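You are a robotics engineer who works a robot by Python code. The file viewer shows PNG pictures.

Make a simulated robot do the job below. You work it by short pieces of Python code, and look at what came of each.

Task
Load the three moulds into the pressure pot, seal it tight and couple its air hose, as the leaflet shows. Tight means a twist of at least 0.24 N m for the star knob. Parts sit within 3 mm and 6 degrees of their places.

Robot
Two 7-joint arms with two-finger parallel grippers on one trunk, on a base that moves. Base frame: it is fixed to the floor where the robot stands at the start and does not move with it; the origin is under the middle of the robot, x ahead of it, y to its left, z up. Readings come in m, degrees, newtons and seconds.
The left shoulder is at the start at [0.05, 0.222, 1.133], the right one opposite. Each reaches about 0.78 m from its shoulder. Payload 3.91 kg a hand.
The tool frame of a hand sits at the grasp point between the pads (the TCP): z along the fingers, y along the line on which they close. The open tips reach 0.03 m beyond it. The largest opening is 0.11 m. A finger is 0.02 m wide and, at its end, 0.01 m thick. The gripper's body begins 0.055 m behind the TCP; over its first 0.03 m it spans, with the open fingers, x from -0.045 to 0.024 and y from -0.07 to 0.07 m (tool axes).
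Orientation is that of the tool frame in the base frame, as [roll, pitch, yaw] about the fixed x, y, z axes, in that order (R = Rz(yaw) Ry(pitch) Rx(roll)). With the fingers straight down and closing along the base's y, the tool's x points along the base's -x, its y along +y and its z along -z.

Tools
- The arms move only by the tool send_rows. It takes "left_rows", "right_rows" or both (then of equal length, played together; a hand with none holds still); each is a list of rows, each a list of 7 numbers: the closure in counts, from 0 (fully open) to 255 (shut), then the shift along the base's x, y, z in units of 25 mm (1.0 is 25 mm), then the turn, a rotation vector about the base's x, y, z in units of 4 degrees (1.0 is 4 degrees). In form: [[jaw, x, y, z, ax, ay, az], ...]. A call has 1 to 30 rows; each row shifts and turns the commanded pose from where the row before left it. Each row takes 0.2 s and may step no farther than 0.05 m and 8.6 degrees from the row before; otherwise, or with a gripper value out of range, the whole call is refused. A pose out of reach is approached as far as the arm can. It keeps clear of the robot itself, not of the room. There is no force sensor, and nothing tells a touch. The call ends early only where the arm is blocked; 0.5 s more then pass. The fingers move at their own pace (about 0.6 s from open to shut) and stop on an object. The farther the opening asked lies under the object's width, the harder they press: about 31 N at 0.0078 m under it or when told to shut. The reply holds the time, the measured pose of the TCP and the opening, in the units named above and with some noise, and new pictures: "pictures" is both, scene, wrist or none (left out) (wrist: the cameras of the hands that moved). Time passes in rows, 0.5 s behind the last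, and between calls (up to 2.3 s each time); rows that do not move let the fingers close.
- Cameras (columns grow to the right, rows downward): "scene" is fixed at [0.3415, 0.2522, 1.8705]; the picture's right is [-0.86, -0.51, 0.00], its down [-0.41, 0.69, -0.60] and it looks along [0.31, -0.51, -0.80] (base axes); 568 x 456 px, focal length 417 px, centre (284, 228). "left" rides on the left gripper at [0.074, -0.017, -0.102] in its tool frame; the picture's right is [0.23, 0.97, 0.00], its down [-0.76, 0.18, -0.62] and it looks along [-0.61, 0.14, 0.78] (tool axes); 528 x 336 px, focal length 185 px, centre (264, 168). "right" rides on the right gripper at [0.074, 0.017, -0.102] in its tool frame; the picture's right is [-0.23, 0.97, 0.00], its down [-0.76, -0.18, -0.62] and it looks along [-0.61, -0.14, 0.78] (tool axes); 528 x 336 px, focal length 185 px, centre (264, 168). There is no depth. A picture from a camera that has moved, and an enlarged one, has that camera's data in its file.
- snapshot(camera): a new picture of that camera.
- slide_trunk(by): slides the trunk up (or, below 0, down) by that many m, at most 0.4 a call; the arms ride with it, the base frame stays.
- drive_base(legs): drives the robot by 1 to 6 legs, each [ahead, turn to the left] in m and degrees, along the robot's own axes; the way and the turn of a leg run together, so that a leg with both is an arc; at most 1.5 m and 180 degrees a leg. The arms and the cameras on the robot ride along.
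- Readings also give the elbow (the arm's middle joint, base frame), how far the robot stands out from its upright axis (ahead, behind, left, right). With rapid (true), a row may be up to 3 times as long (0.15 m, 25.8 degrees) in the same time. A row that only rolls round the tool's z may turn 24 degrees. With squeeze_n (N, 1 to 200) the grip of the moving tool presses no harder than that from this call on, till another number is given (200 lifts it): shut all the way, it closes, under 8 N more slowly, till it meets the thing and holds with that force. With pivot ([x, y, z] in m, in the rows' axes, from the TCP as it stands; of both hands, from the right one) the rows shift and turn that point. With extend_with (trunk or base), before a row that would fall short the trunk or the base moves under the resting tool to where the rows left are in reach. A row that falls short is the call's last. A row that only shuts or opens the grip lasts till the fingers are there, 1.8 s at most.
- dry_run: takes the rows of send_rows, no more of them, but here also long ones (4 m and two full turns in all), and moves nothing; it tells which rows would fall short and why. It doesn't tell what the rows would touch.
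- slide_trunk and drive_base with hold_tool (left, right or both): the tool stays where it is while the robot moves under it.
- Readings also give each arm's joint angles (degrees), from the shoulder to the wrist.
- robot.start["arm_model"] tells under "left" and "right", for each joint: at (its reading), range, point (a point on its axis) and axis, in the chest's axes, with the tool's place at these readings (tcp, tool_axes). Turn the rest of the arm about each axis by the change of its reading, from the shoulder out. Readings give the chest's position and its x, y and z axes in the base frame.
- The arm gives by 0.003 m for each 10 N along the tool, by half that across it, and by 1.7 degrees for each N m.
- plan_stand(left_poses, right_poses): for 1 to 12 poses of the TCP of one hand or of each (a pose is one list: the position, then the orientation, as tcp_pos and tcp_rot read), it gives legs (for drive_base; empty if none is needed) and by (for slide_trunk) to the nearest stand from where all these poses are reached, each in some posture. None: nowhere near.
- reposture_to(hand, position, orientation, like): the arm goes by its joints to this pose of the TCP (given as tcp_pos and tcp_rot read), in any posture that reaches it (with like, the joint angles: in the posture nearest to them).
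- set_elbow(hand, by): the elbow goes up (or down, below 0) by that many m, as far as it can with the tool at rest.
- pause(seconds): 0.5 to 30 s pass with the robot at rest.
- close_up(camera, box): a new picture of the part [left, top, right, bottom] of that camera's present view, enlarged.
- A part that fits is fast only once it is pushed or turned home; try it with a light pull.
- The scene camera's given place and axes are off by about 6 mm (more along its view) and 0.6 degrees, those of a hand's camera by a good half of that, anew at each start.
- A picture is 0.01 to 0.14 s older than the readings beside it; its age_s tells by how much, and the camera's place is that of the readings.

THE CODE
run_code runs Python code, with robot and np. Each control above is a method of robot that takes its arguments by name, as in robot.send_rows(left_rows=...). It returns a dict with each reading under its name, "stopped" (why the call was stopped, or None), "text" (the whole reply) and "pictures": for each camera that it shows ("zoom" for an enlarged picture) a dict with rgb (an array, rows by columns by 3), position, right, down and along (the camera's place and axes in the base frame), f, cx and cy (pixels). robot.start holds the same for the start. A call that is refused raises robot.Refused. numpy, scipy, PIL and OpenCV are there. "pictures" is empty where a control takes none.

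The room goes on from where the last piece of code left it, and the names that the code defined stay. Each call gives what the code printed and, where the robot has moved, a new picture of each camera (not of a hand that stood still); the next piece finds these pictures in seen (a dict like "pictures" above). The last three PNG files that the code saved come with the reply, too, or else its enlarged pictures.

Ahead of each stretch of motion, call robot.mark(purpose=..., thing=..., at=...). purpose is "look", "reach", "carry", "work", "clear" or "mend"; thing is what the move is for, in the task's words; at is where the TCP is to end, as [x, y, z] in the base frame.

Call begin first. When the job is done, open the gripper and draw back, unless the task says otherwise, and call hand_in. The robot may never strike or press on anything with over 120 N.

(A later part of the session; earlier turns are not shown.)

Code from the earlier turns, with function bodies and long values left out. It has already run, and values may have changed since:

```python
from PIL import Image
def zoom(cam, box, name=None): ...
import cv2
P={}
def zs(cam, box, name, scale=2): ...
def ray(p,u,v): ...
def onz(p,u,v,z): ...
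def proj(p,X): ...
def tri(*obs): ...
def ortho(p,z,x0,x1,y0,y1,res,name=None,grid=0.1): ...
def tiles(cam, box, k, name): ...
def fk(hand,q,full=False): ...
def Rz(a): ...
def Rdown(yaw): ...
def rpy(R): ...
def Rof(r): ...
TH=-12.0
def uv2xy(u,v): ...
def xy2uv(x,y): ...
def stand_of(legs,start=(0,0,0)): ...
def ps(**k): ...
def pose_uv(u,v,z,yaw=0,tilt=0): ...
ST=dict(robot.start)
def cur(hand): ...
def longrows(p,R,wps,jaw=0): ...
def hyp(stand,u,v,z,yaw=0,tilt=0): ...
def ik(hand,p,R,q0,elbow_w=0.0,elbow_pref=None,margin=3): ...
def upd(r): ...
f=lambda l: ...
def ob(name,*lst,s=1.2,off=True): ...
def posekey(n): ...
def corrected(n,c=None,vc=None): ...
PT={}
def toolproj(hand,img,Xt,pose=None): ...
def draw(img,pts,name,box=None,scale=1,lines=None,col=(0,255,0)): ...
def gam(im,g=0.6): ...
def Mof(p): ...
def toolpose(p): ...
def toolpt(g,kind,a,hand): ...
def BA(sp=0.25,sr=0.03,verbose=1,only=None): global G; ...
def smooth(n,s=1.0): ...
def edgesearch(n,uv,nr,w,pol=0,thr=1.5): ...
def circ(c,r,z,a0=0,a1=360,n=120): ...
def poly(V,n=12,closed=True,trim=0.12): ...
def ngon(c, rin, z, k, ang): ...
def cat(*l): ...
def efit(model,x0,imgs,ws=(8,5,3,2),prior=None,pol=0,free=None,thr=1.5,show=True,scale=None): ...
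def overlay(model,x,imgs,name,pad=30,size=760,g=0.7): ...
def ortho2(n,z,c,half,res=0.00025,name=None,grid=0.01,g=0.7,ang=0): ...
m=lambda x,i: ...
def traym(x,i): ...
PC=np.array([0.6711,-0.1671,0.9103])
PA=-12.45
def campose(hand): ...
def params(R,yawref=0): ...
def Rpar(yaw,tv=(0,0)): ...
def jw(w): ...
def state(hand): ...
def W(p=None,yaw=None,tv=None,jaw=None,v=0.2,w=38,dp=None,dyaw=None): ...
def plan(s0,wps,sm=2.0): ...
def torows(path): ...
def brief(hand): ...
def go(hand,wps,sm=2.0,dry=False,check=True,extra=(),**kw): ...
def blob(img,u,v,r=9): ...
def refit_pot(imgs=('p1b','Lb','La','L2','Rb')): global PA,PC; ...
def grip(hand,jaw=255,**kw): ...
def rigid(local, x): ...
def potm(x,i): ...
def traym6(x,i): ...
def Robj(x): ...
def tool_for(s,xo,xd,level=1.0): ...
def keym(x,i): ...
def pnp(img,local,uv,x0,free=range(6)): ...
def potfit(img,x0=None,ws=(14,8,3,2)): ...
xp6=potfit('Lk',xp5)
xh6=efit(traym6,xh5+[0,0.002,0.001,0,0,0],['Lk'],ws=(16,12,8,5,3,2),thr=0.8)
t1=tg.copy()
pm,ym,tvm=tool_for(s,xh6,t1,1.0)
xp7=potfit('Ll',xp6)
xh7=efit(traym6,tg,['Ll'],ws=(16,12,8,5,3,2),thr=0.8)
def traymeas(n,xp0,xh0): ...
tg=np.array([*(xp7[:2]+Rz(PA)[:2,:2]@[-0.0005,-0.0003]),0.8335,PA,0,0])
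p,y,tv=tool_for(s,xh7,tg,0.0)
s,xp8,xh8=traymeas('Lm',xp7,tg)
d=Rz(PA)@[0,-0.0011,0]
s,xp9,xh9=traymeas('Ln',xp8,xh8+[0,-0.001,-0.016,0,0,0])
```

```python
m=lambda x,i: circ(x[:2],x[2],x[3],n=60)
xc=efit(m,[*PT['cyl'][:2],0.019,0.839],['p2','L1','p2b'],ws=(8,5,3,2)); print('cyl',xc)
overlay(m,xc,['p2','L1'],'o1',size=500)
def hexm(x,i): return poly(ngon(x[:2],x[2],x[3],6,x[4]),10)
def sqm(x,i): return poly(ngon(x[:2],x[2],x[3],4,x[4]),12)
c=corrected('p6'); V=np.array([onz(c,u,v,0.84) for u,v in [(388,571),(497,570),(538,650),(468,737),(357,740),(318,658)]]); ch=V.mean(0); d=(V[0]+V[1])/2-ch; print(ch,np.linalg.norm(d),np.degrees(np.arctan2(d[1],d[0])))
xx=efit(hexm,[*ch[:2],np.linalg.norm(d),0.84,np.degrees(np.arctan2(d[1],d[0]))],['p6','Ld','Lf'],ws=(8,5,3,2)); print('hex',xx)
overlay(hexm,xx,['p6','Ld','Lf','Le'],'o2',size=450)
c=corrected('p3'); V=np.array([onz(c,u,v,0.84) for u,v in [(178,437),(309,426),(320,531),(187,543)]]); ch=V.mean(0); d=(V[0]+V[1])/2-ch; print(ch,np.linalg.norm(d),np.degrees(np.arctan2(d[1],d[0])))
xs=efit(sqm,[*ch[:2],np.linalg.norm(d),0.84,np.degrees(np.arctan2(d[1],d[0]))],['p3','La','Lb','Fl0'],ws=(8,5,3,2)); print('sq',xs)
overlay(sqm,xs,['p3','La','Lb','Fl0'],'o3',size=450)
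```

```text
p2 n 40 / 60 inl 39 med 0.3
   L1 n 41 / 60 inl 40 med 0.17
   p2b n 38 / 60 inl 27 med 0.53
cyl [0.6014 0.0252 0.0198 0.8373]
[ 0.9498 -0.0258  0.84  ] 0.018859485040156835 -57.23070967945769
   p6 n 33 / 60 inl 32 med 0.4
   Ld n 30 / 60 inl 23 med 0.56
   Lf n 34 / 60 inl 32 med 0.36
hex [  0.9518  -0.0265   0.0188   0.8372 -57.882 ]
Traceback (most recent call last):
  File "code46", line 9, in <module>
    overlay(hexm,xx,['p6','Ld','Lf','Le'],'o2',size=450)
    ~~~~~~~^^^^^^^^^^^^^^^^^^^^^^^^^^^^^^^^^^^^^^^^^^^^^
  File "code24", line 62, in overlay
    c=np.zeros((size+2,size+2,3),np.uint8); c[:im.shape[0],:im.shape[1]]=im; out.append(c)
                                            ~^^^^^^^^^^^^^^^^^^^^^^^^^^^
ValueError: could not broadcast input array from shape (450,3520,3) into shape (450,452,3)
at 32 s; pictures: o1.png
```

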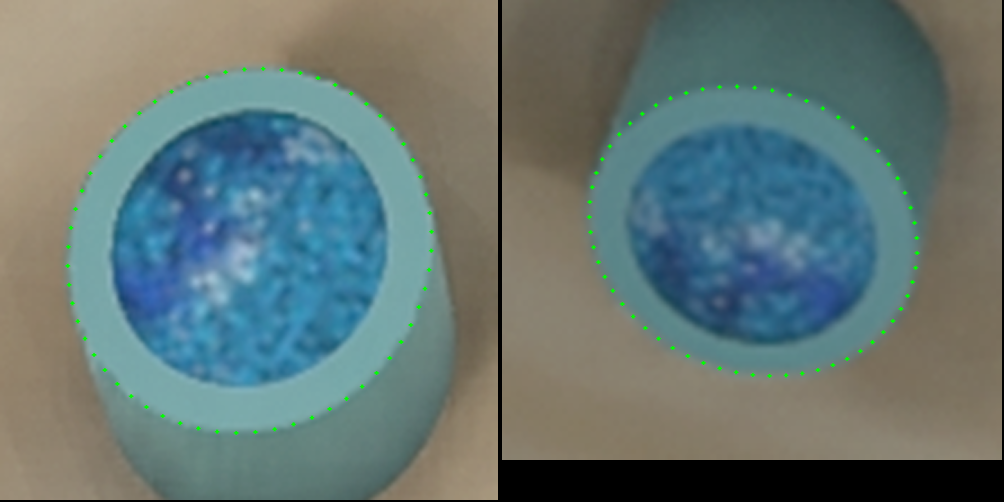

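```python
c=corrected('p3'); V=np.array([onz(c,u,v,0.8373) for u,v in [(178,437),(309,426),(320,531),(187,543)]]); ch=V.mean(0); d=(V[0]+V[1])/2-ch
xs=efit(sqm,[*ch[:2],np.linalg.norm(d),0.8373,np.degrees(np.arctan2(d[1],d[0]))],['p3','La','Lb','Fl0'],ws=(8,5,3,2)); print('sq',xs)
def ontool(img,u,v,x):
    p,R=toolpose(img); o,d=ray(corrected(img),u,v); o=R.T@(o-p); d=R.T@d; return o+d*(x-o[0])/d[0]
for uv in [(660,497),(631,562),(597,563),(566,632),(511,727),(487,730),(480,745)]: print(uv,(ontool('Ld',uv[0]+200,uv[1],0.0095)+[0,0.0304,0])*1000)
go('left',[W(dp=[0.0001,0.0004,-0.002],v=0.01)],sm=1)
robot.mark(purpose='clear',thing='tray',at=[0.668,-0.16,0.99])
grip('left',jw(0.05))
robot.mark(purpose='reach',thing='round mould',at=[xc[0],xc[1],0.853])
go('left',[W([0.671,-0.174,0.935],tv=(10,2.4),v=0.12),W([0.668,-0.155,1.0],112,(0,0),v=0.15),W([xc[0]+0.005,xc[1]-0.01,1.0],150,jaw=jw(0.065)),W([xc[0],xc[1],0.97],152,v=0.15),W([xc[0],xc[1],0.90],v=0.15)])
tiles('left',[0,0,528,252],4,'Lo'); zs('scene',[208,235,312,335],'tmp')
x=efit(m,xc,['Lo'],ws=(10,6,3,2),free=[0,1,3]); print(x,xc)
overlay(m,x,['Lo'],'o1',size=900,pad=200)
```

```text
p3 n 21 / 48 inl 17 med 0.5
   La n 43 / 48 inl 43 med 0.1
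   Lb n 36 / 48 inl 35 med 0.16
   Fl0 n 33 / 48 inl 32 med 0.24
sq [  0.8655  -0.3494   0.0173   0.8375 -51.6986]
(660, 497) [ 9.5    -9.7823 25.3765]
(631, 562) [ 9.5    -9.5534  0.5533]
(597, 563) [  9.5    -14.5113  -1.7159]
(566, 632) [  9.5    -13.7467 -21.0193]
(511, 727) [  9.5    -14.299  -41.2589]
(487, 730) [  9.5    -16.6928 -42.3773]
(480, 745) [  9.5    -16.5354 -44.9317]
left t 32.5 tcp [ 0.672  -0.1755  0.8953] yaw 101.33 tilt [15.86  3.66] read [0.67, -0.1743, 0.8954] [179.5, 16.3, -78.7] w 0.0212 q [96.8, 22.1, -108.1, 103.0, -83.1, 89.3, 12.4] elbow [0.6719, 0.0532, 1.1583] chest [0.2794, -0.1893, 1.1315] stopped None
  rows 3 err mm [-0.1  -0.51  1.52] deg [ 0.05 -0.07 -0.11]
left t 33.1 tcp [ 0.6715 -0.1739  0.8915] yaw 101.37 tilt [16.25  3.94] read [0.6705, -0.1744, 0.8935] [179.3, 16.6, -78.9] w 0.05 q [96.6, 21.7, -108.3, 102.6, -83.0, 89.4, 12.2] elbow [0.6731, 0.0484, 1.1573] chest [0.2797, -0.1893, 1.1314] stopped None
left t 36.6 tcp [0.6017 0.0264 0.9009] yaw 151.73 tilt [-0.22 -0.25] read [0.6, 0.0264, 0.9024] [179.9, -0.3, -28.3] w 0.0642 q [96.7, 82.7, -108.4, 142.2, -98.9, 82.0, 43.8] elbow [0.4927, 0.2894, 1.1369] chest [0.281, -0.1891, 1.1338] stopped None
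  rows 15 err mm [0.33 1.2  0.91] deg [-0.27 -0.22 -0.25]
   Lo n 39 / 60 inl 36 med 0.17
[0.6012 0.0263 0.0198 0.837 ] [0.6014 0.0252 0.0198 0.8373]
at 37 s; pictures: scene, left, tmp.png, o1.png
```

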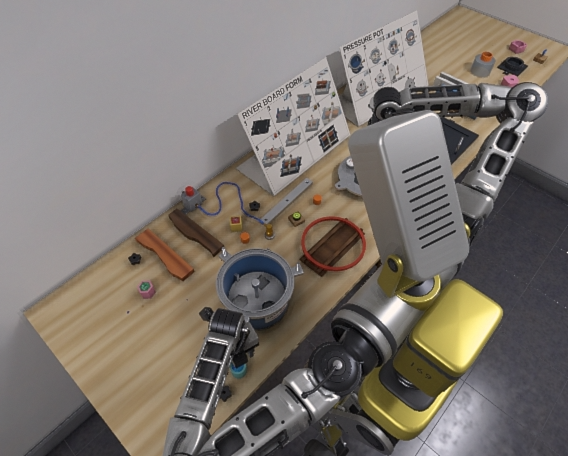

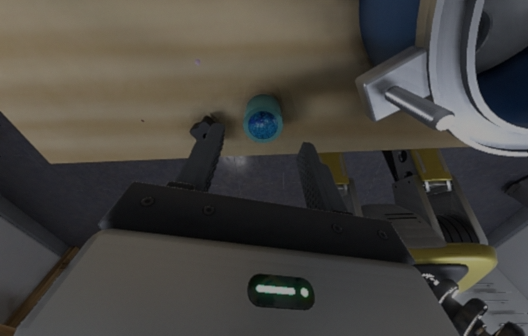

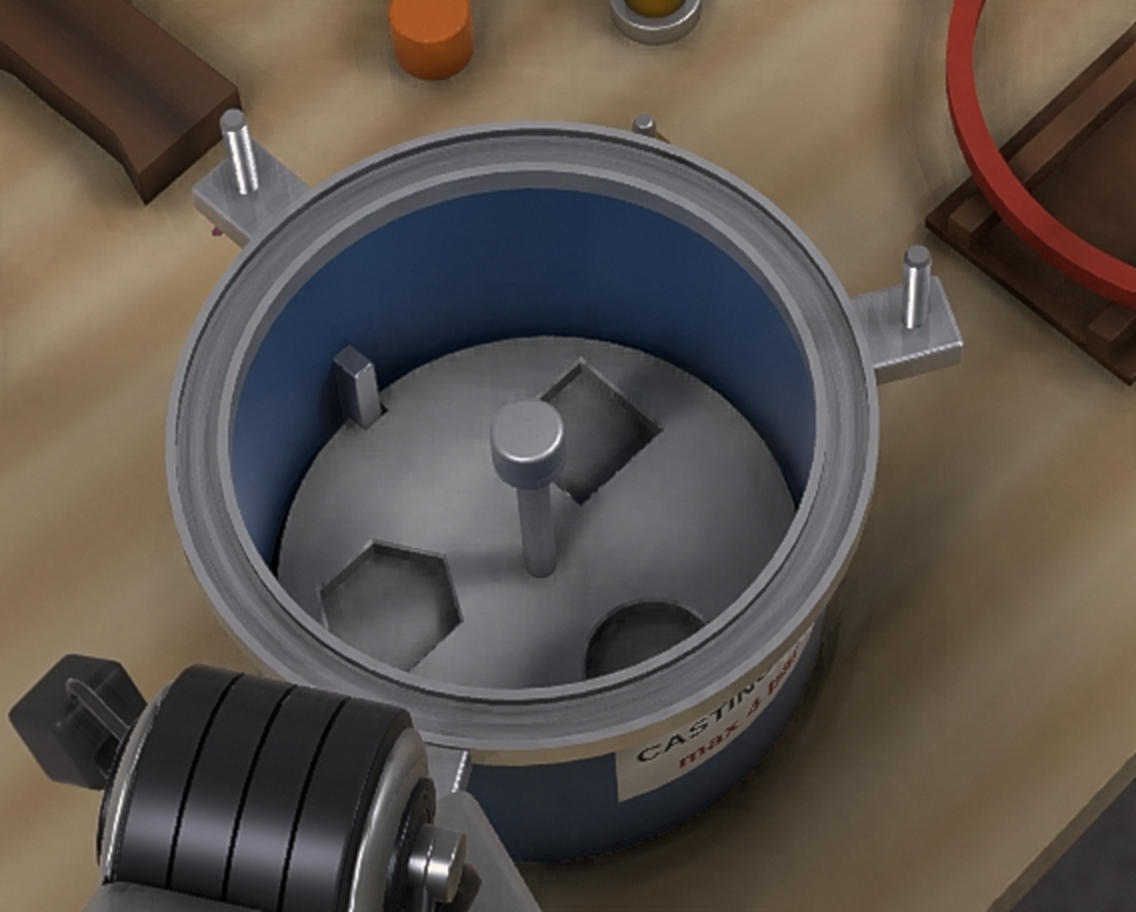

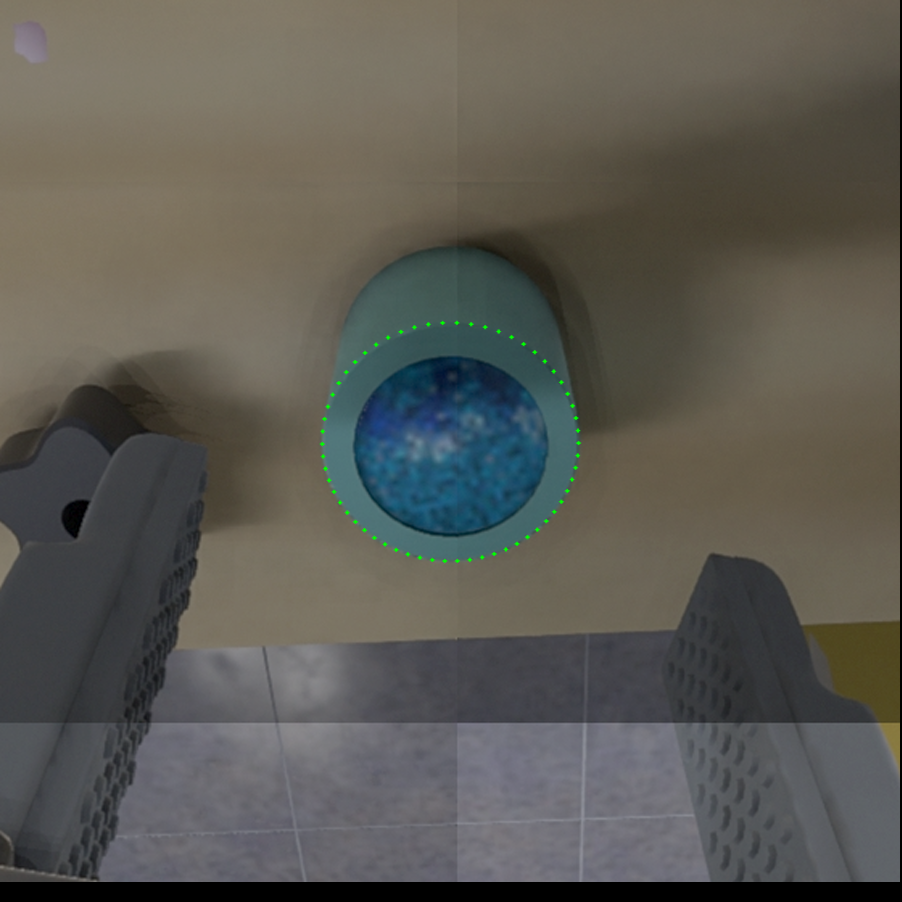

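```python
P['Stray']=P['tmp']
XT=efit(traym6,[*PC[:2],0.818,PA,0,0],['Stray'],ws=(10,6,3,2),thr=0.8,free=[0,1,2,3]); print('tray',XT,Rz(-PA)@(XT[:3]-PC))
overlay(traym6,XT,['Stray'],'o2',size=800)
go('left',[W([x[0],x[1],0.8525],152,(0,0),jw(0.055),v=0.08)])
tiles('left',[132,0,396,252],4,'Lp')
x=efit(m,x,['Lp'],ws=(10,6,3,2),free=[0,1,3]); print(x)
s=state('left'); assert np.linalg.norm(x[:2]-s[:2])<0.003
grip('left')
tiles('left',[132,0,396,252],4,'Lq')
def cylm(x,i): return rigid(cat(circ([0,0],0.0198,0,n=60),circ([0,0],0.0149,0,n=40),circ([0,0],0.0198,-0.0373,-28-60,-28+60,30)),x)
xq=efit(cylm,[x[0],x[1],x[3],0,0,0],['Lq'],ws=(8,5,3,2),free=[0,1,2]); print(xq)
overlay(cylm,xq,['Lq'],'o1',size=800,pad=100)
```

```text
Stray n 122 / 231 inl 108 med 0.41
tray [  0.6692  -0.1671   0.8189 -12.4364   0.       0.    ] [-0.0008 -0.0004 -0.0931]
left t 38.6 tcp [0.6003 0.025  0.8533] yaw 151.77 tilt [-0.05 -0.05] read [0.5991, 0.024, 0.852] [180.0, 0.0, -28.3] w 0.0543 q [91.8, 79.5, -116.4, 139.0, -108.8, 73.8, 46.1] elbow [0.5095, 0.2846, 1.1292] chest [0.2795, -0.1886, 1.1358] stopped None
  rows 6 err mm [-0.92 -1.29  0.82] deg [-0.23 -0.05 -0.05]
   Lp n 44 / 60 inl 38 med 0.26
[0.5988 0.0262 0.0198 0.8368]
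left t 39.1 tcp [0.6005 0.0251 0.8534] yaw 151.78 tilt [-0.04 -0.08] read [0.5993, 0.024, 0.8521] [180.0, -0.1, -28.3] w 0.0387 q [91.8, 79.5, -116.4, 139.0, -108.8, 73.8, 46.1] elbow [0.5095, 0.2846, 1.1292] chest [0.2795, -0.1887, 1.1358] stopped None
   Lq n 86 / 130 inl 70 med 0.29
[0.5997 0.0255 0.8381 0.     0.     0.    ]
at 39 s; pictures: scene, left, o2.png, o1.png
```

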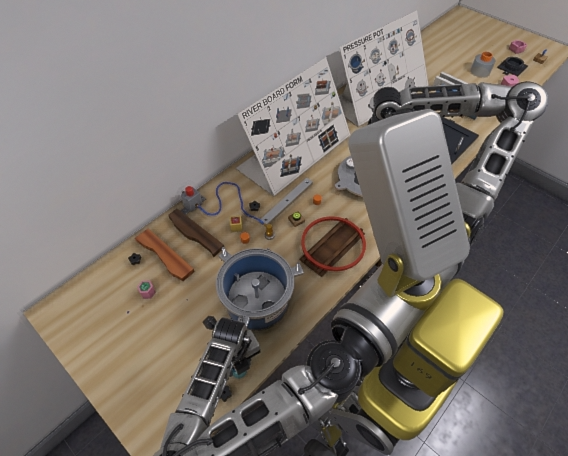

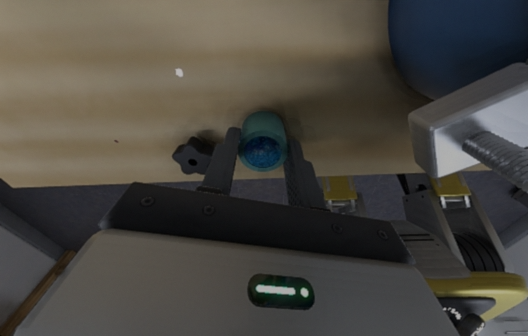

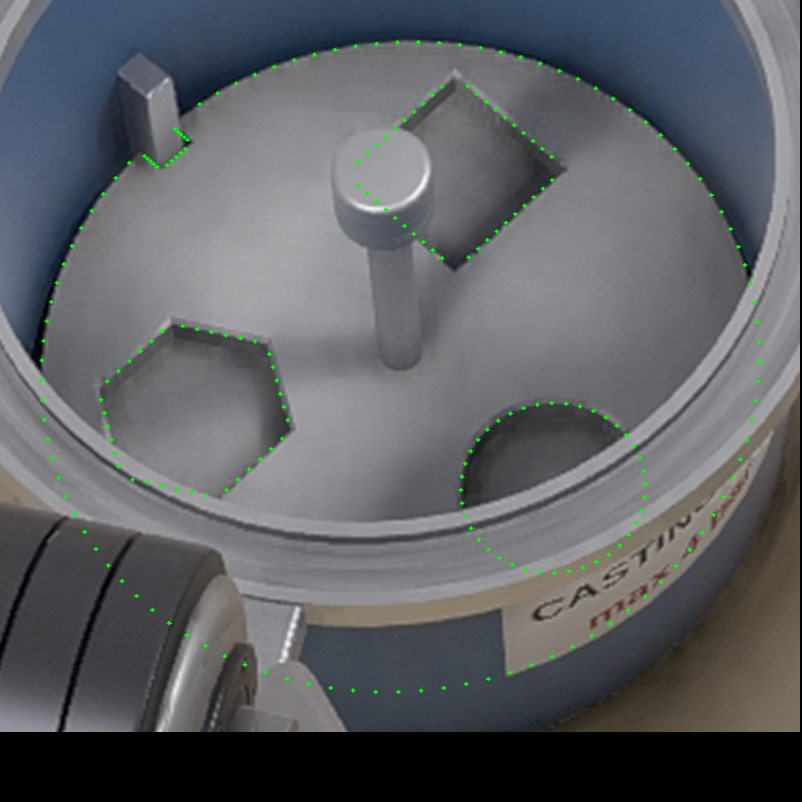

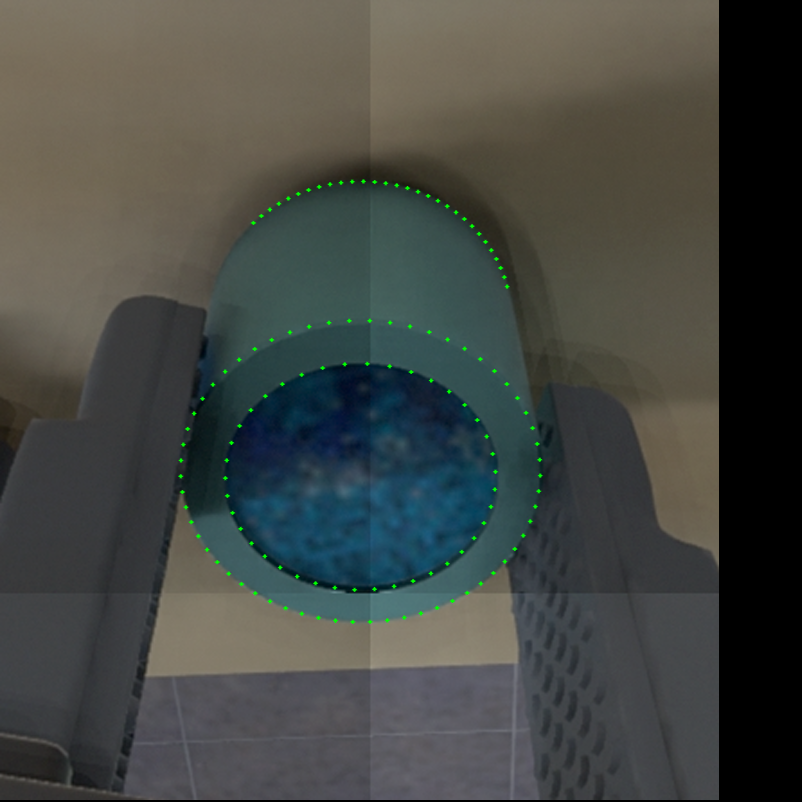

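```python
def inhand(s,x): 
    R=Rpar(s[3],s[4:6]); return R.T@(x[:3]-s[:3]), R.T@Robj(x)
def heldpose(s,ih,yawref):
    R=Rpar(s[3],s[4:6]); Ro=R@ih[1]; y,tv=params(Ro@np.diag([-1.,1,-1]),yawref); return np.array([*(s[:3]+R@ih[0]),y,*tv])
s=state('left'); IH=inhand(s,xq); print(IH[0])
def pocket(XT,k): return XT[:3]+Rz(XT[3])@{'cyl':[-.048,0,0],'hex':[.024,.04157,0],'sq':[.024,-.04157,0]}[k]
pk=pocket(XT,'cyl'); yaw=189.5
off=Rdown(yaw)@IH[0]; tp=pk+[0,0,0.010+0.0373]-off; print(tp)
robot.mark(purpose='carry',thing='round mould',at=list(tp-[0,0,0.016]))
go('left',[W([s[0],s[1],0.93],152,(0,0),v=0.12),W([s[0]+0.008,s[1],1.018],158,v=0.15),W([tp[0],tp[1],1.018],yaw,v=0.16),W([tp[0],tp[1],0.97],v=0.12),W(tp,v=0.08)])
tiles('left',[0,0,528,252],4,'Lr')
Image.fromarray(gam(P['Lr']['rgb'][0:900,400:1800],0.6)).save('Lr.png')
```

```text
[-0.0009  0.0001  0.0153]
[ 0.6232 -0.1566  0.8815]
left t 44.5 tcp [ 0.6236 -0.157   0.8813] yaw 189.68 tilt [0.17 0.14] read [0.6228, -0.1569, 0.8819] [-179.9, 0.1, 9.6] w 0.0383 q [98.7, 34.7, -112.4, 124.2, -93.7, 71.7, 110.5] elbow [0.6556, 0.1163, 1.1639] chest [0.2806, -0.19, 1.1328] stopped None
  rows 22 err mm [ 0.38 -0.4  -0.21] deg [0.18 0.17 0.14]
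at 45 s; pictures: scene, left, Lr.png
```

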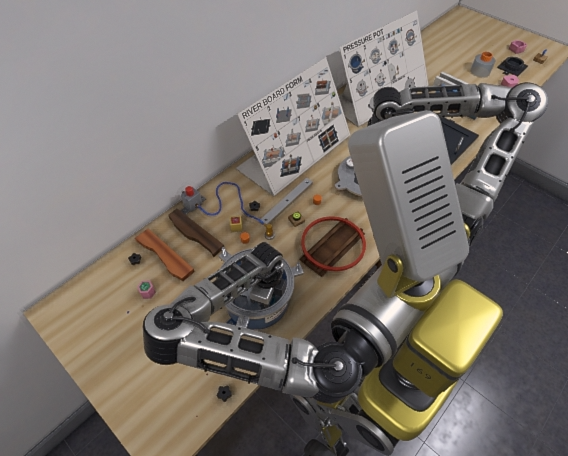

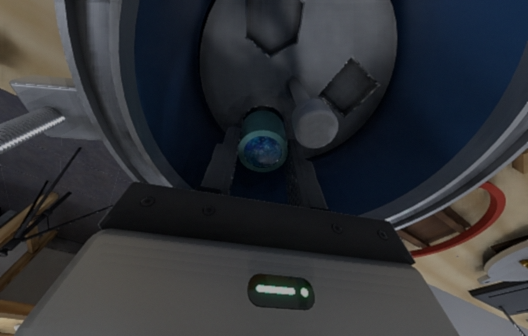

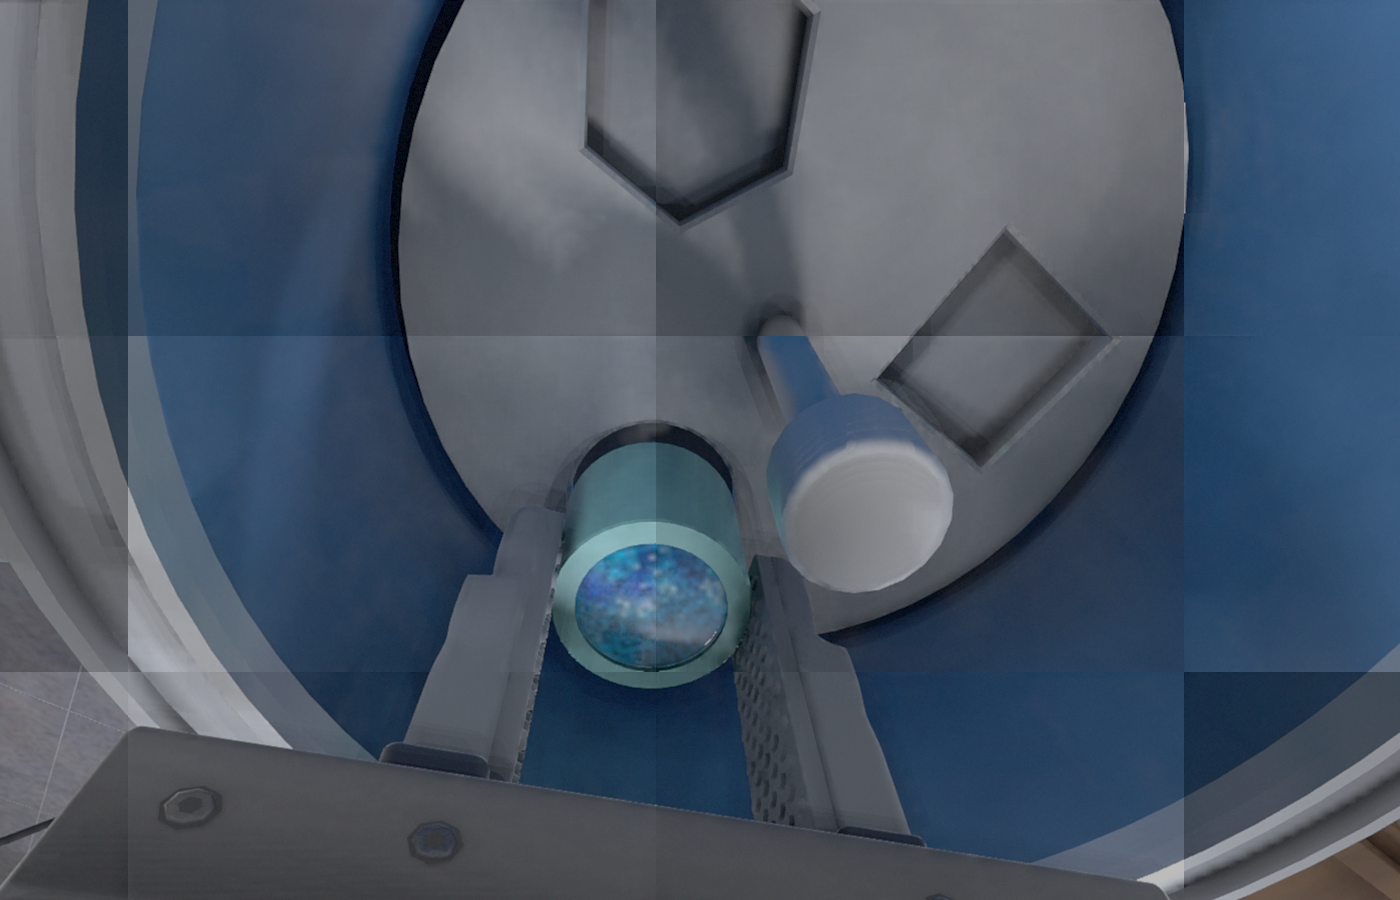

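```python
TRAYC=cat(circ([0,0],0.0811,0,6,354,160),poly(ngon([.024,-.04157],0.0188,0,4,0),10),poly(ngon([.024,.04157],0.0203,0,6,0),7),circ([-.048,0],0.0213,0,n=40))
TRAYE=circ([0,0],0.0811,0,6,354,200)
def trayc(x,i): return rigid(TRAYC,x)
s=state('left')
xa=efit(trayc,XT,['Lr'],ws=(8,5,3,2),thr=0.8,free=[0,1,2,3]); print('trayC',xa,pocket(xa,'cyl'))
xb=efit(traym6,XT,['Lr'],ws=(8,5,3,2),thr=0.8,free=[0,1,2,3]); print('tray',xb,pocket(xb,'cyl'))
xm0=heldpose(s,IH,37); print('pred',xm0)
xm=efit(cylm,xm0,['Lr'],ws=(6,4,3,2),free=[0,1,2]); print('mould',xm,'bottom',xm[:3]+Robj(xm)@[0,0,-0.0373])
overlay(lambda x,i: cat(trayc(xa,i),cylm(xm,i)),None,['Lr'],'o1',size=1200,pad=30,g=0.6)
```

```text
Lr n 117 / 282 inl 104 med 0.26
trayC [  0.6689  -0.168    0.8174 -11.5845   0.       0.    ] [ 0.6219 -0.1583  0.8174]
   Lr n 113 / 231 inl 106 med 0.3
tray [  0.6689  -0.168    0.8172 -12.48     0.       0.    ] [ 0.6221 -0.1576  0.8172]
pred [ 0.6227 -0.1572  0.866  37.9085  0.1593  0.2288]
   Lr n 93 / 130 inl 73 med 0.39
mould [ 0.6232 -0.157   0.8669 37.9085  0.1593  0.2288] bottom [ 0.623  -0.1569  0.8296]
at 45 s; pictures: o1.png
```

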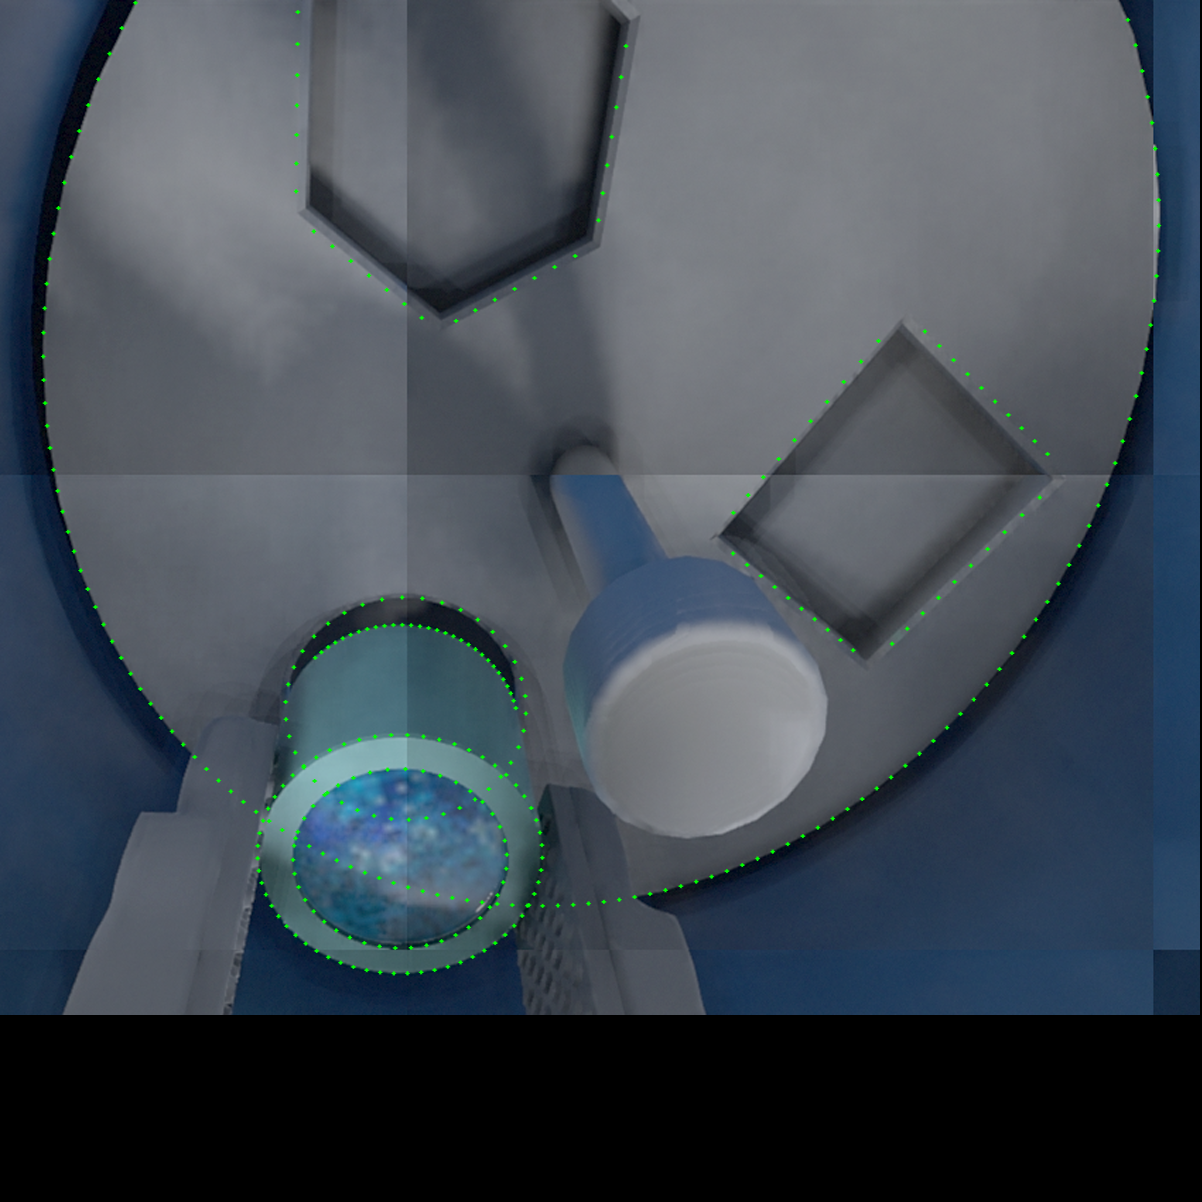

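```python
def mouldmeas(hand,n,model,kind,IH,yawref,XT0,H=0.0373):
    tiles(hand,[0,0,528,252],4,n); s=state(hand)
    xb=efit(traym6,XT0,[n],ws=(8,5,3,2),thr=0.8,free=[0,1,2,3],prior=[.01,.01,.01,0.15,1,1]); pk=pocket(xb,kind)
    xm0=heldpose(s,IH,yawref); xm=efit(model,xm0,[n],ws=(6,4,3,2),free=[0,1,2] if kind=='cyl' else [0,1,2,3]); bot=xm[:3]+Robj(xm)@[0,0,-H]
    print('tray',xb[:4],'pocket',pk,'\nmould',xm,'slip',((xm-xm0)[:4]*[1000,1000,1000,1]).round(1),'\nbottom-pocket mm',((bot-pk)*1000).round(2))
    overlay(lambda x,i: cat(traym6(xb,i),model(xm,i)),None,[n],'o1',size=1100,pad=30,g=0.6)
    return s,xb,xm,bot-pk
go('left',[W(dp=[-0.0008,-0.0006,-0.003],v=0.015),W(dp=[0,0,-0.0075],v=0.02)],sm=1.5)
s,xb,xm,e=mouldmeas('left','Ls',cylm,'cyl',IH,37,xb)
```

```text
left t 45.7 tcp [ 0.6226 -0.1576  0.8713] yaw 189.61 tilt [0.19 0.26] read [0.6225, -0.1574, 0.8717] [-179.8, 0.1, 9.6] w 0.0383 q [97.3, 34.1, -113.1, 123.7, -95.3, 71.0, 111.0] elbow [0.6568, 0.1106, 1.1578] chest [0.2806, -0.19, 1.1327] stopped None
  rows 5 err mm [-0.14 -0.07  0.53] deg [-0.08  0.02  0.11]
   Ls n 116 / 231 inl 100 med 0.28
   Ls n 89 / 130 inl 70 med 0.36
tray [  0.6682  -0.1675   0.8174 -12.5704] pocket [ 0.6214 -0.1571  0.8174] 
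mould [ 0.622  -0.1577  0.8566 37.8292  0.1786  0.3429] slip [0.3 0.1 0.6 0. ] 
bottom-pocket mm [ 0.4  -0.53  1.95]
at 46 s; pictures: scene, left, o1.png
```

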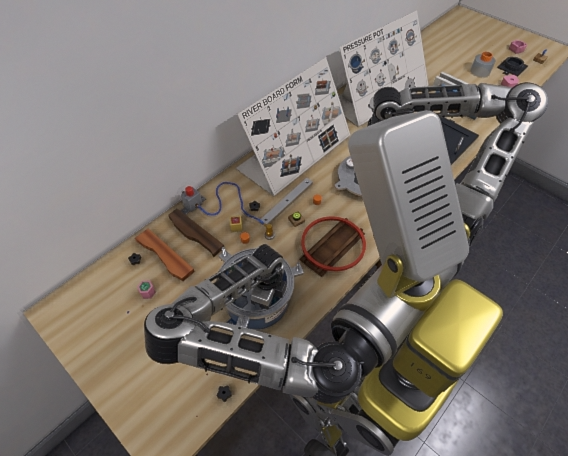

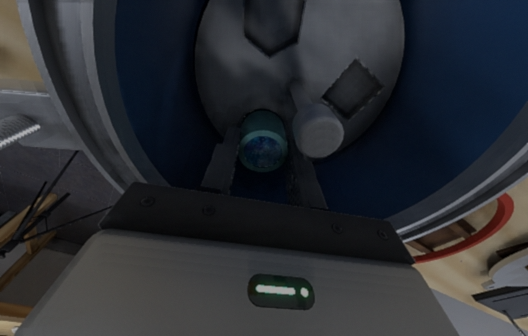

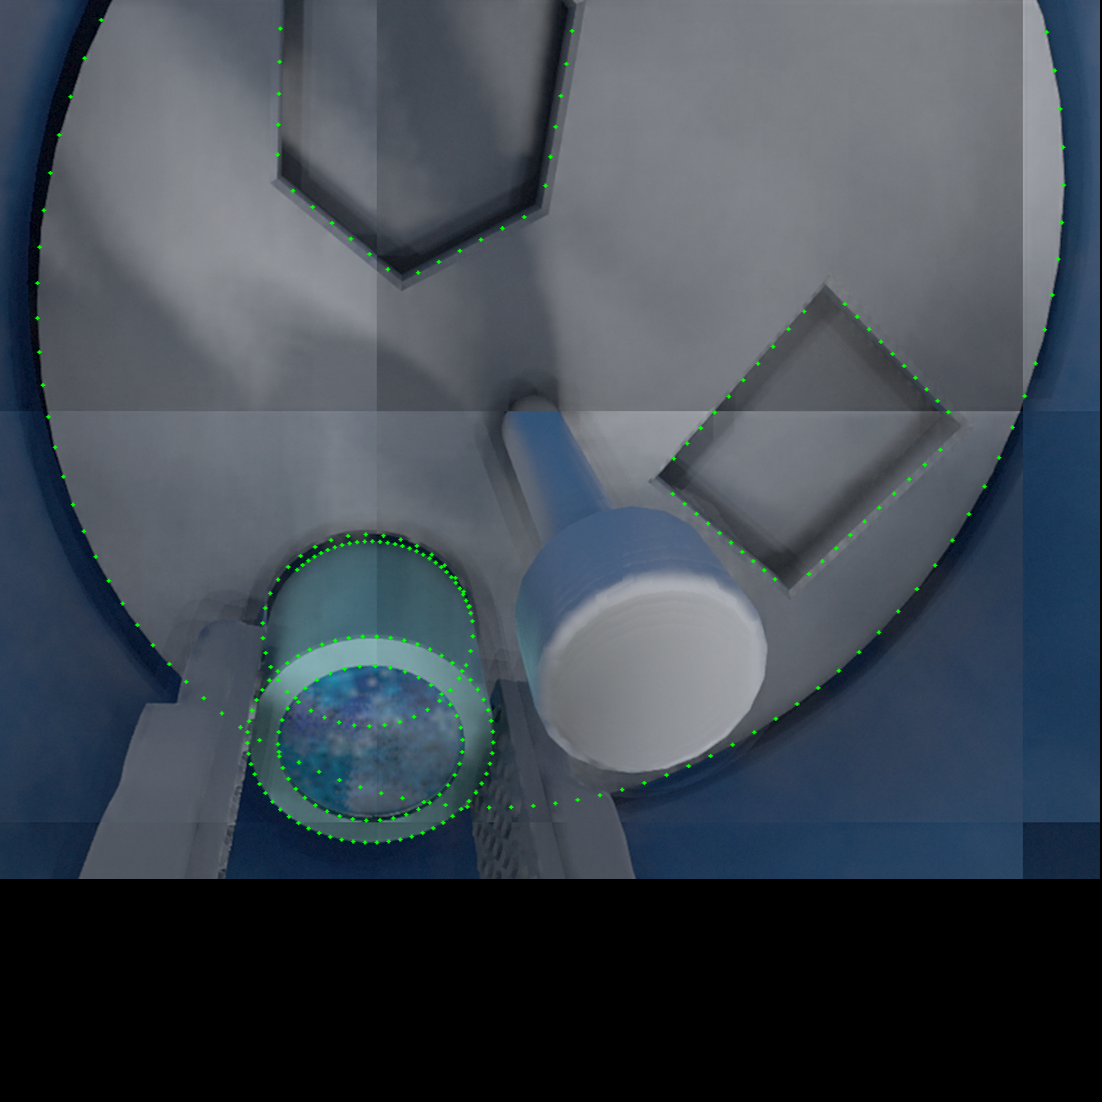

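```python
go('left',[W(dp=[-0.0002,0.0004,-0.001],v=0.01),W(dp=[0,0,-0.0075],v=0.015)],sm=1.5)
s,xb,xm,e=mouldmeas('left','Lt',cylm,'cyl',IH,37,xb)
```

```text
left t 47.0 tcp [ 0.6224 -0.1564  0.8636] yaw 189.58 tilt [0.18 0.16] read [0.6217, -0.1582, 0.8625] [-179.8, 0.1, 9.6] w 0.0383 q [97.7, 33.5, -114.8, 123.5, -95.8, 69.4, 111.5] elbow [0.6584, 0.1094, 1.1585] chest [0.28, -0.1887, 1.1303] stopped None
  rows 5 err mm [-0.04  0.81  0.79] deg [-0.02 -0.01 -0.1 ]
   Lt n 105 / 231 inl 87 med 0.38
   Lt n 85 / 130 inl 65 med 0.53
tray [  0.669   -0.1667   0.8183 -12.5925] pocket [ 0.6222 -0.1563  0.8183] 
mould [ 0.6213 -0.157   0.8482 37.8055  0.1665  0.245 ] slip [-0.2 -0.4 -0.1  0. ] 
bottom-pocket mm [-1.08 -0.63 -7.34]
at 47 s; pictures: scene, left, o1.png
```

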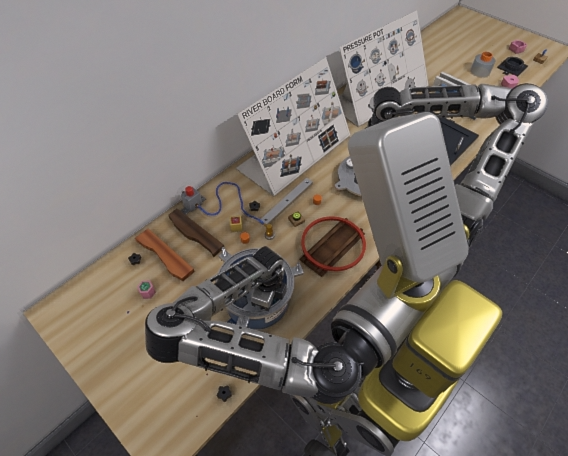

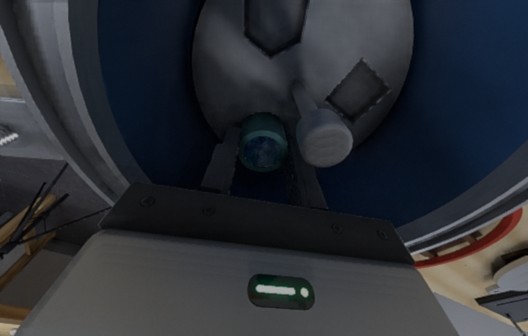

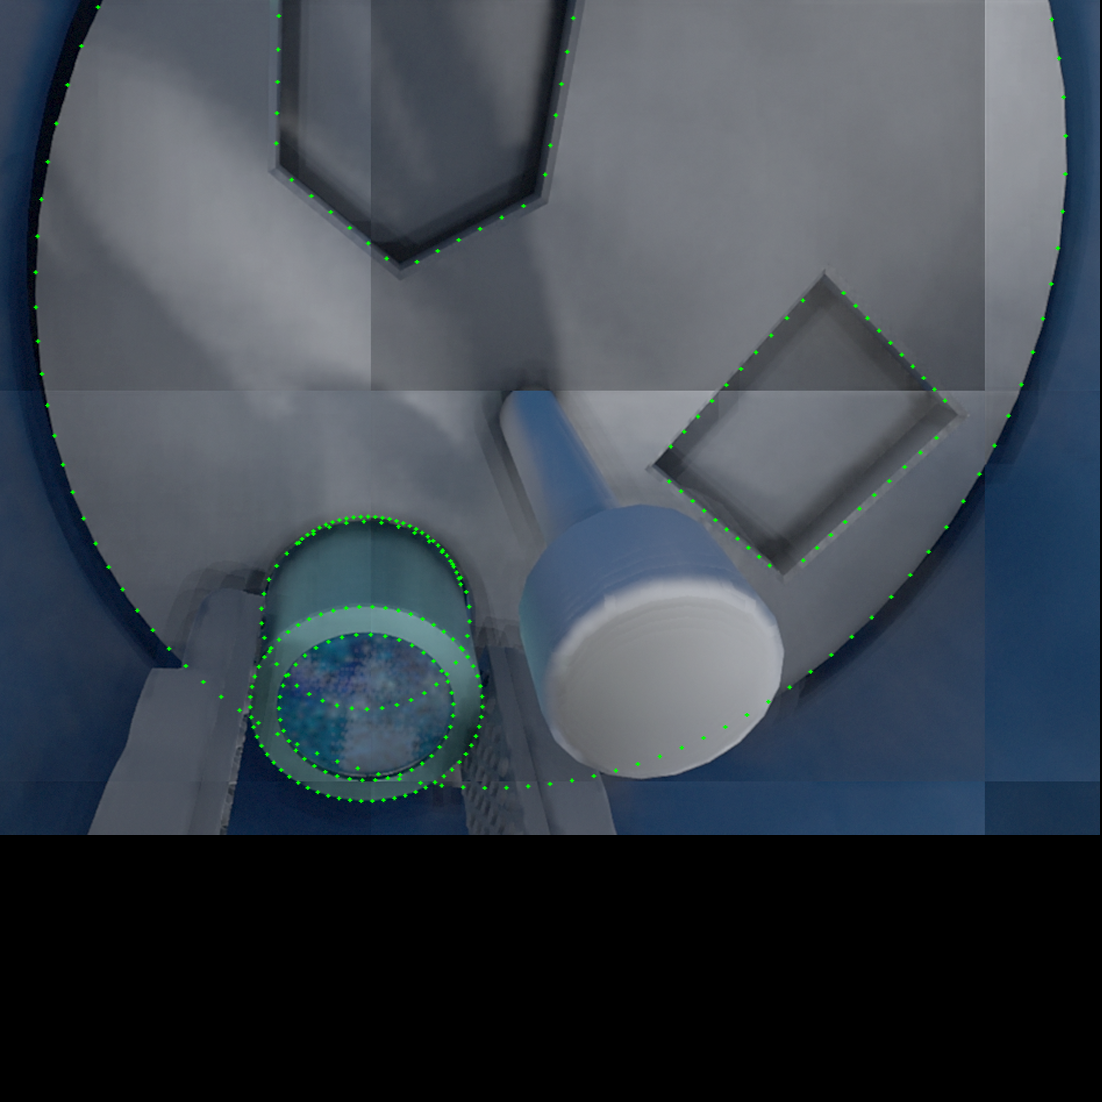

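```python
XT=xb.copy()
robot.mark(purpose='clear',thing='round mould',at=[s[0],s[1],0.99])
grip('left',jw(0.046))
fw=np.array([np.cos(np.radians(-12.2)),np.sin(np.radians(-12.2)),0])*0.07
hp=np.array([xx[0],xx[1],0.915])
robot.mark(purpose='reach',thing='six-sided mould',at=[xx[0],xx[1],0.853])
go('left',[W(dp=[0,0,0.04],v=0.08),W([s[0]+0.003,s[1],0.995],v=0.15),W([hp[0]-fw[0]-0.04,hp[1]-fw[1],0.99],103,jaw=jw(0.06)),W(hp-fw,92.1,(0,0),v=0.15)])
zs('scene',[208,235,312,335],'tmp')
print('edge u',[xy2uv(*onz(corrected(i),u,v,0.8)[:2]) for i,u,v in (('p5',812,912),('p5',1136,572),('p2',995,912))], xy2uv(*ST['chest position'][:2]))
```

```text
left t 47.6 tcp [ 0.6223 -0.1565  0.8637] yaw 189.58 tilt [0.18 0.13] read [0.6216, -0.1582, 0.8625] [-179.8, 0.1, 9.6] w 0.0464 q [97.7, 33.5, -114.8, 123.6, -95.9, 69.4, 111.5] elbow [0.6584, 0.1094, 1.1585] chest [0.2801, -0.1887, 1.1302] stopped None
left t 52.5 tcp [ 0.8854 -0.0127  0.9137] yaw 92.33 tilt [-0.19  0.04] read [0.8829, -0.0118, 0.915] [179.9, -0.3, -87.6] w 0.0594 q [92.6, 41.6, -101.0, 67.4, -84.4, 82.2, -50.3] elbow [0.6463, 0.1471, 1.142] chest [0.2786, -0.1887, 1.1347] stopped None
  rows 22 err mm [ 2.02 -1.02 -1.33] deg [ 0.23 -0.19  0.04]
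edge u [array([ 0.5182, -0.2613]), array([ 0.5163, -0.3991]), array([0.5218, 0.2153])] [ 0.3117 -0.1267]
at 52 s; pictures: scene, left, tmp.png
```

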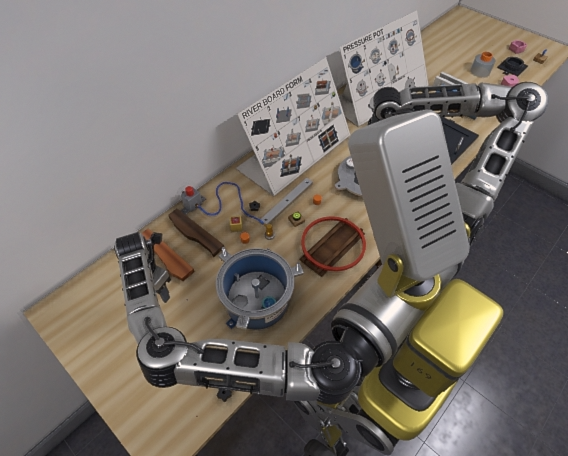

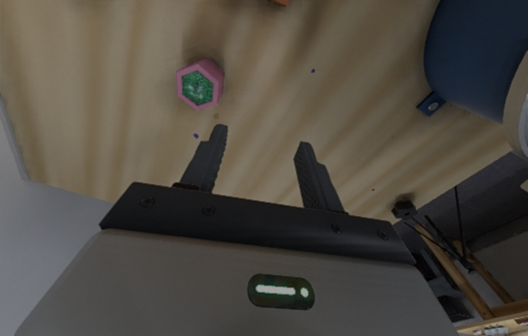

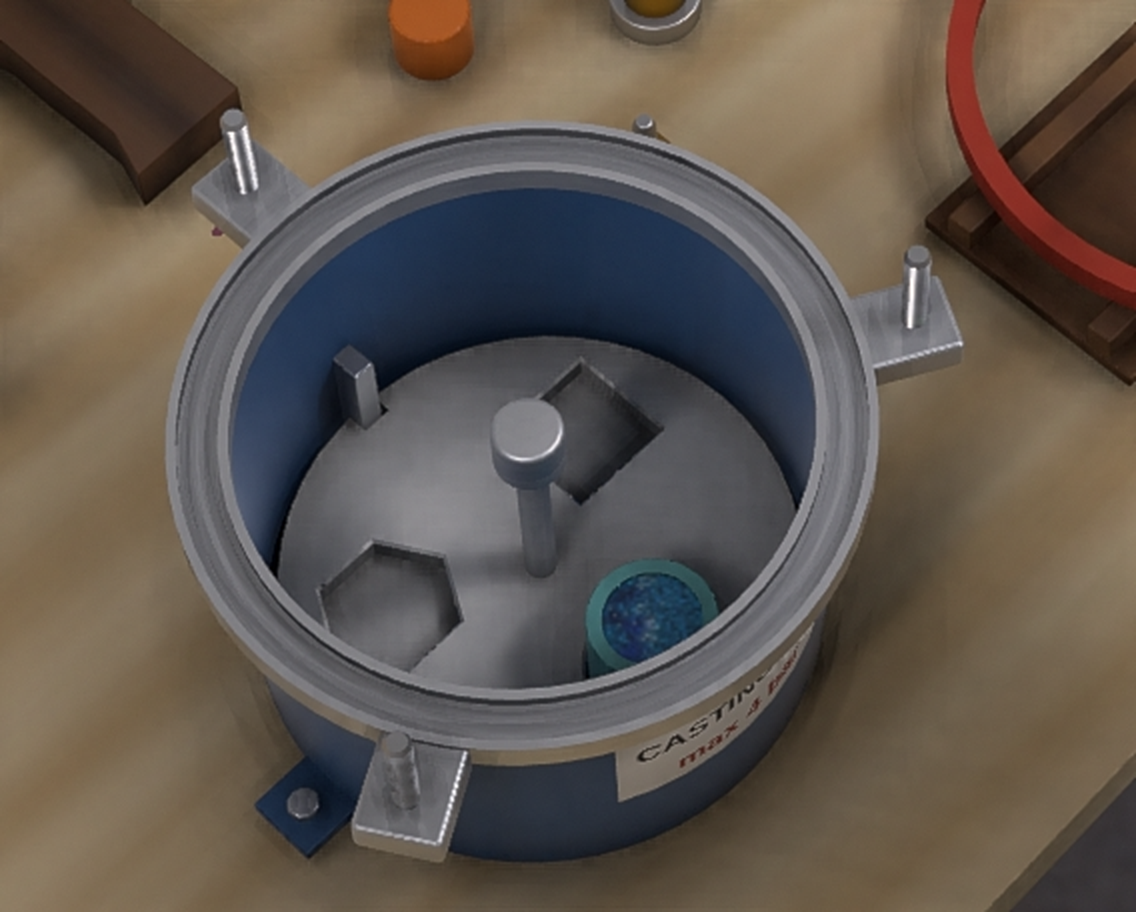

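```python
def prof(img,v,name):
    p=corrected(img); res=0.0007
    us=np.arange(0.15,0.65,res); zs_=np.arange(1.0,0.35,-res); U,Z=np.meshgrid(us,zs_)
    Wd=np.stack([U,np.full_like(U,v),Z],-1)@Rz(TH).T
    uv=proj(p,Wd).astype(np.float32); im=gam(cv2.remap(p['rgb'],uv[...,0],uv[...,1],cv2.INTER_LINEAR))
    for u in np.arange(0.2,0.65,0.05): c=int((u-0.15)/res); cv2.line(im,(c,0),(c,im.shape[0]),(0,255,0),1); cv2.putText(im,'%.2f'%u,(c,12),0,0.4,(255,255,0))
    for z in np.arange(0.4,1.0,0.05): r=int((1.0-z)/res); cv2.line(im,(0,r),(im.shape[1],r),(0,255,0),1); cv2.putText(im,'%.2f'%z,(0,r),0,0.4,(255,255,0))
    return im
a=gam(P['Lf']['rgb'][200:1000,1200:2112]); b=gam(P['Lo']['rgb'][500:1008,1200:2112])
Image.fromarray(np.vstack([a,b])).save('legs.png')
```

```text
at 52 s; pictures: legs.png
```

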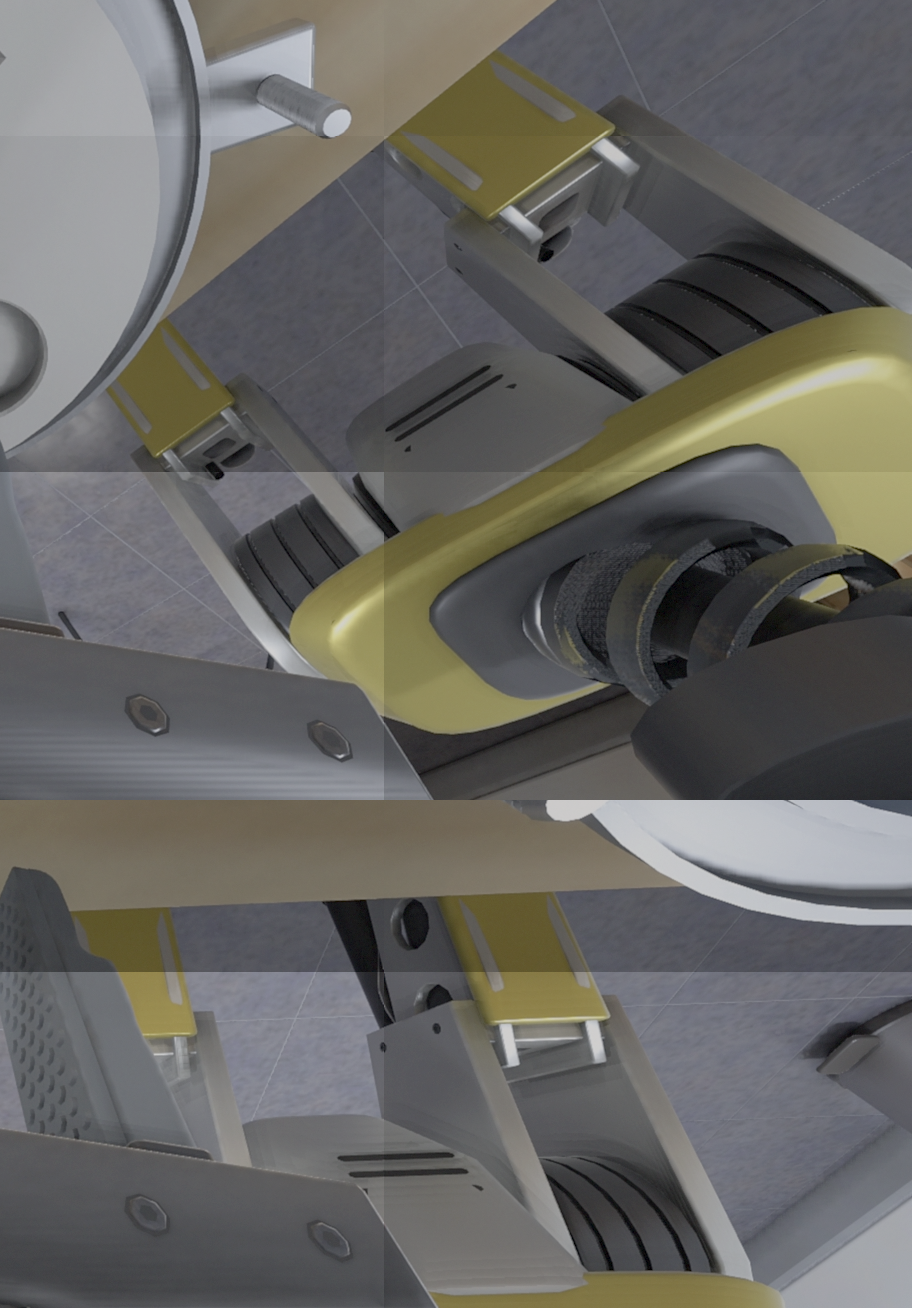

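```python
def T2(a,b):
    X,e=tri((corrected('Lf'),a[0]+1200,a[1]+200),(corrected('Lo'),b[0]+1200,b[1]-800+500)); return xy2uv(*X[:2]),round(X[2],3),e
print('cover',T2((488,220),(492,1024)),T2((615,130),(611,1021)),T2((234,400),(197,1036)))
print('slots',T2((388,430),(340,1158)),T2((488,367),(452,1155)),T2((512,385),(478,1188)))
print('thigh plate',T2((620,97),(618,997)))
```

```text
cover (array([ 0.3527, -0.211 ]), np.float64(0.688), [0.0005, 0.0005]) (array([ 0.3528, -0.2775]), np.float64(0.69), [0.0007, 0.0007]) (array([ 0.3535, -0.0407]), np.float64(0.687), [0.0012, 0.0012])
slots (array([ 0.3256, -0.0972]), np.float64(0.758), [0.0002, 0.0002]) (array([ 0.326 , -0.1554]), np.float64(0.759), [0.0004, 0.0004]) (array([ 0.3264, -0.1553]), np.float64(0.78), [0.0008, 0.0008])
thigh plate (array([ 0.3562, -0.2923]), np.float64(0.673), [0.0005, 0.0005])
at 52 s; pictures: none, as the robot has not moved
```

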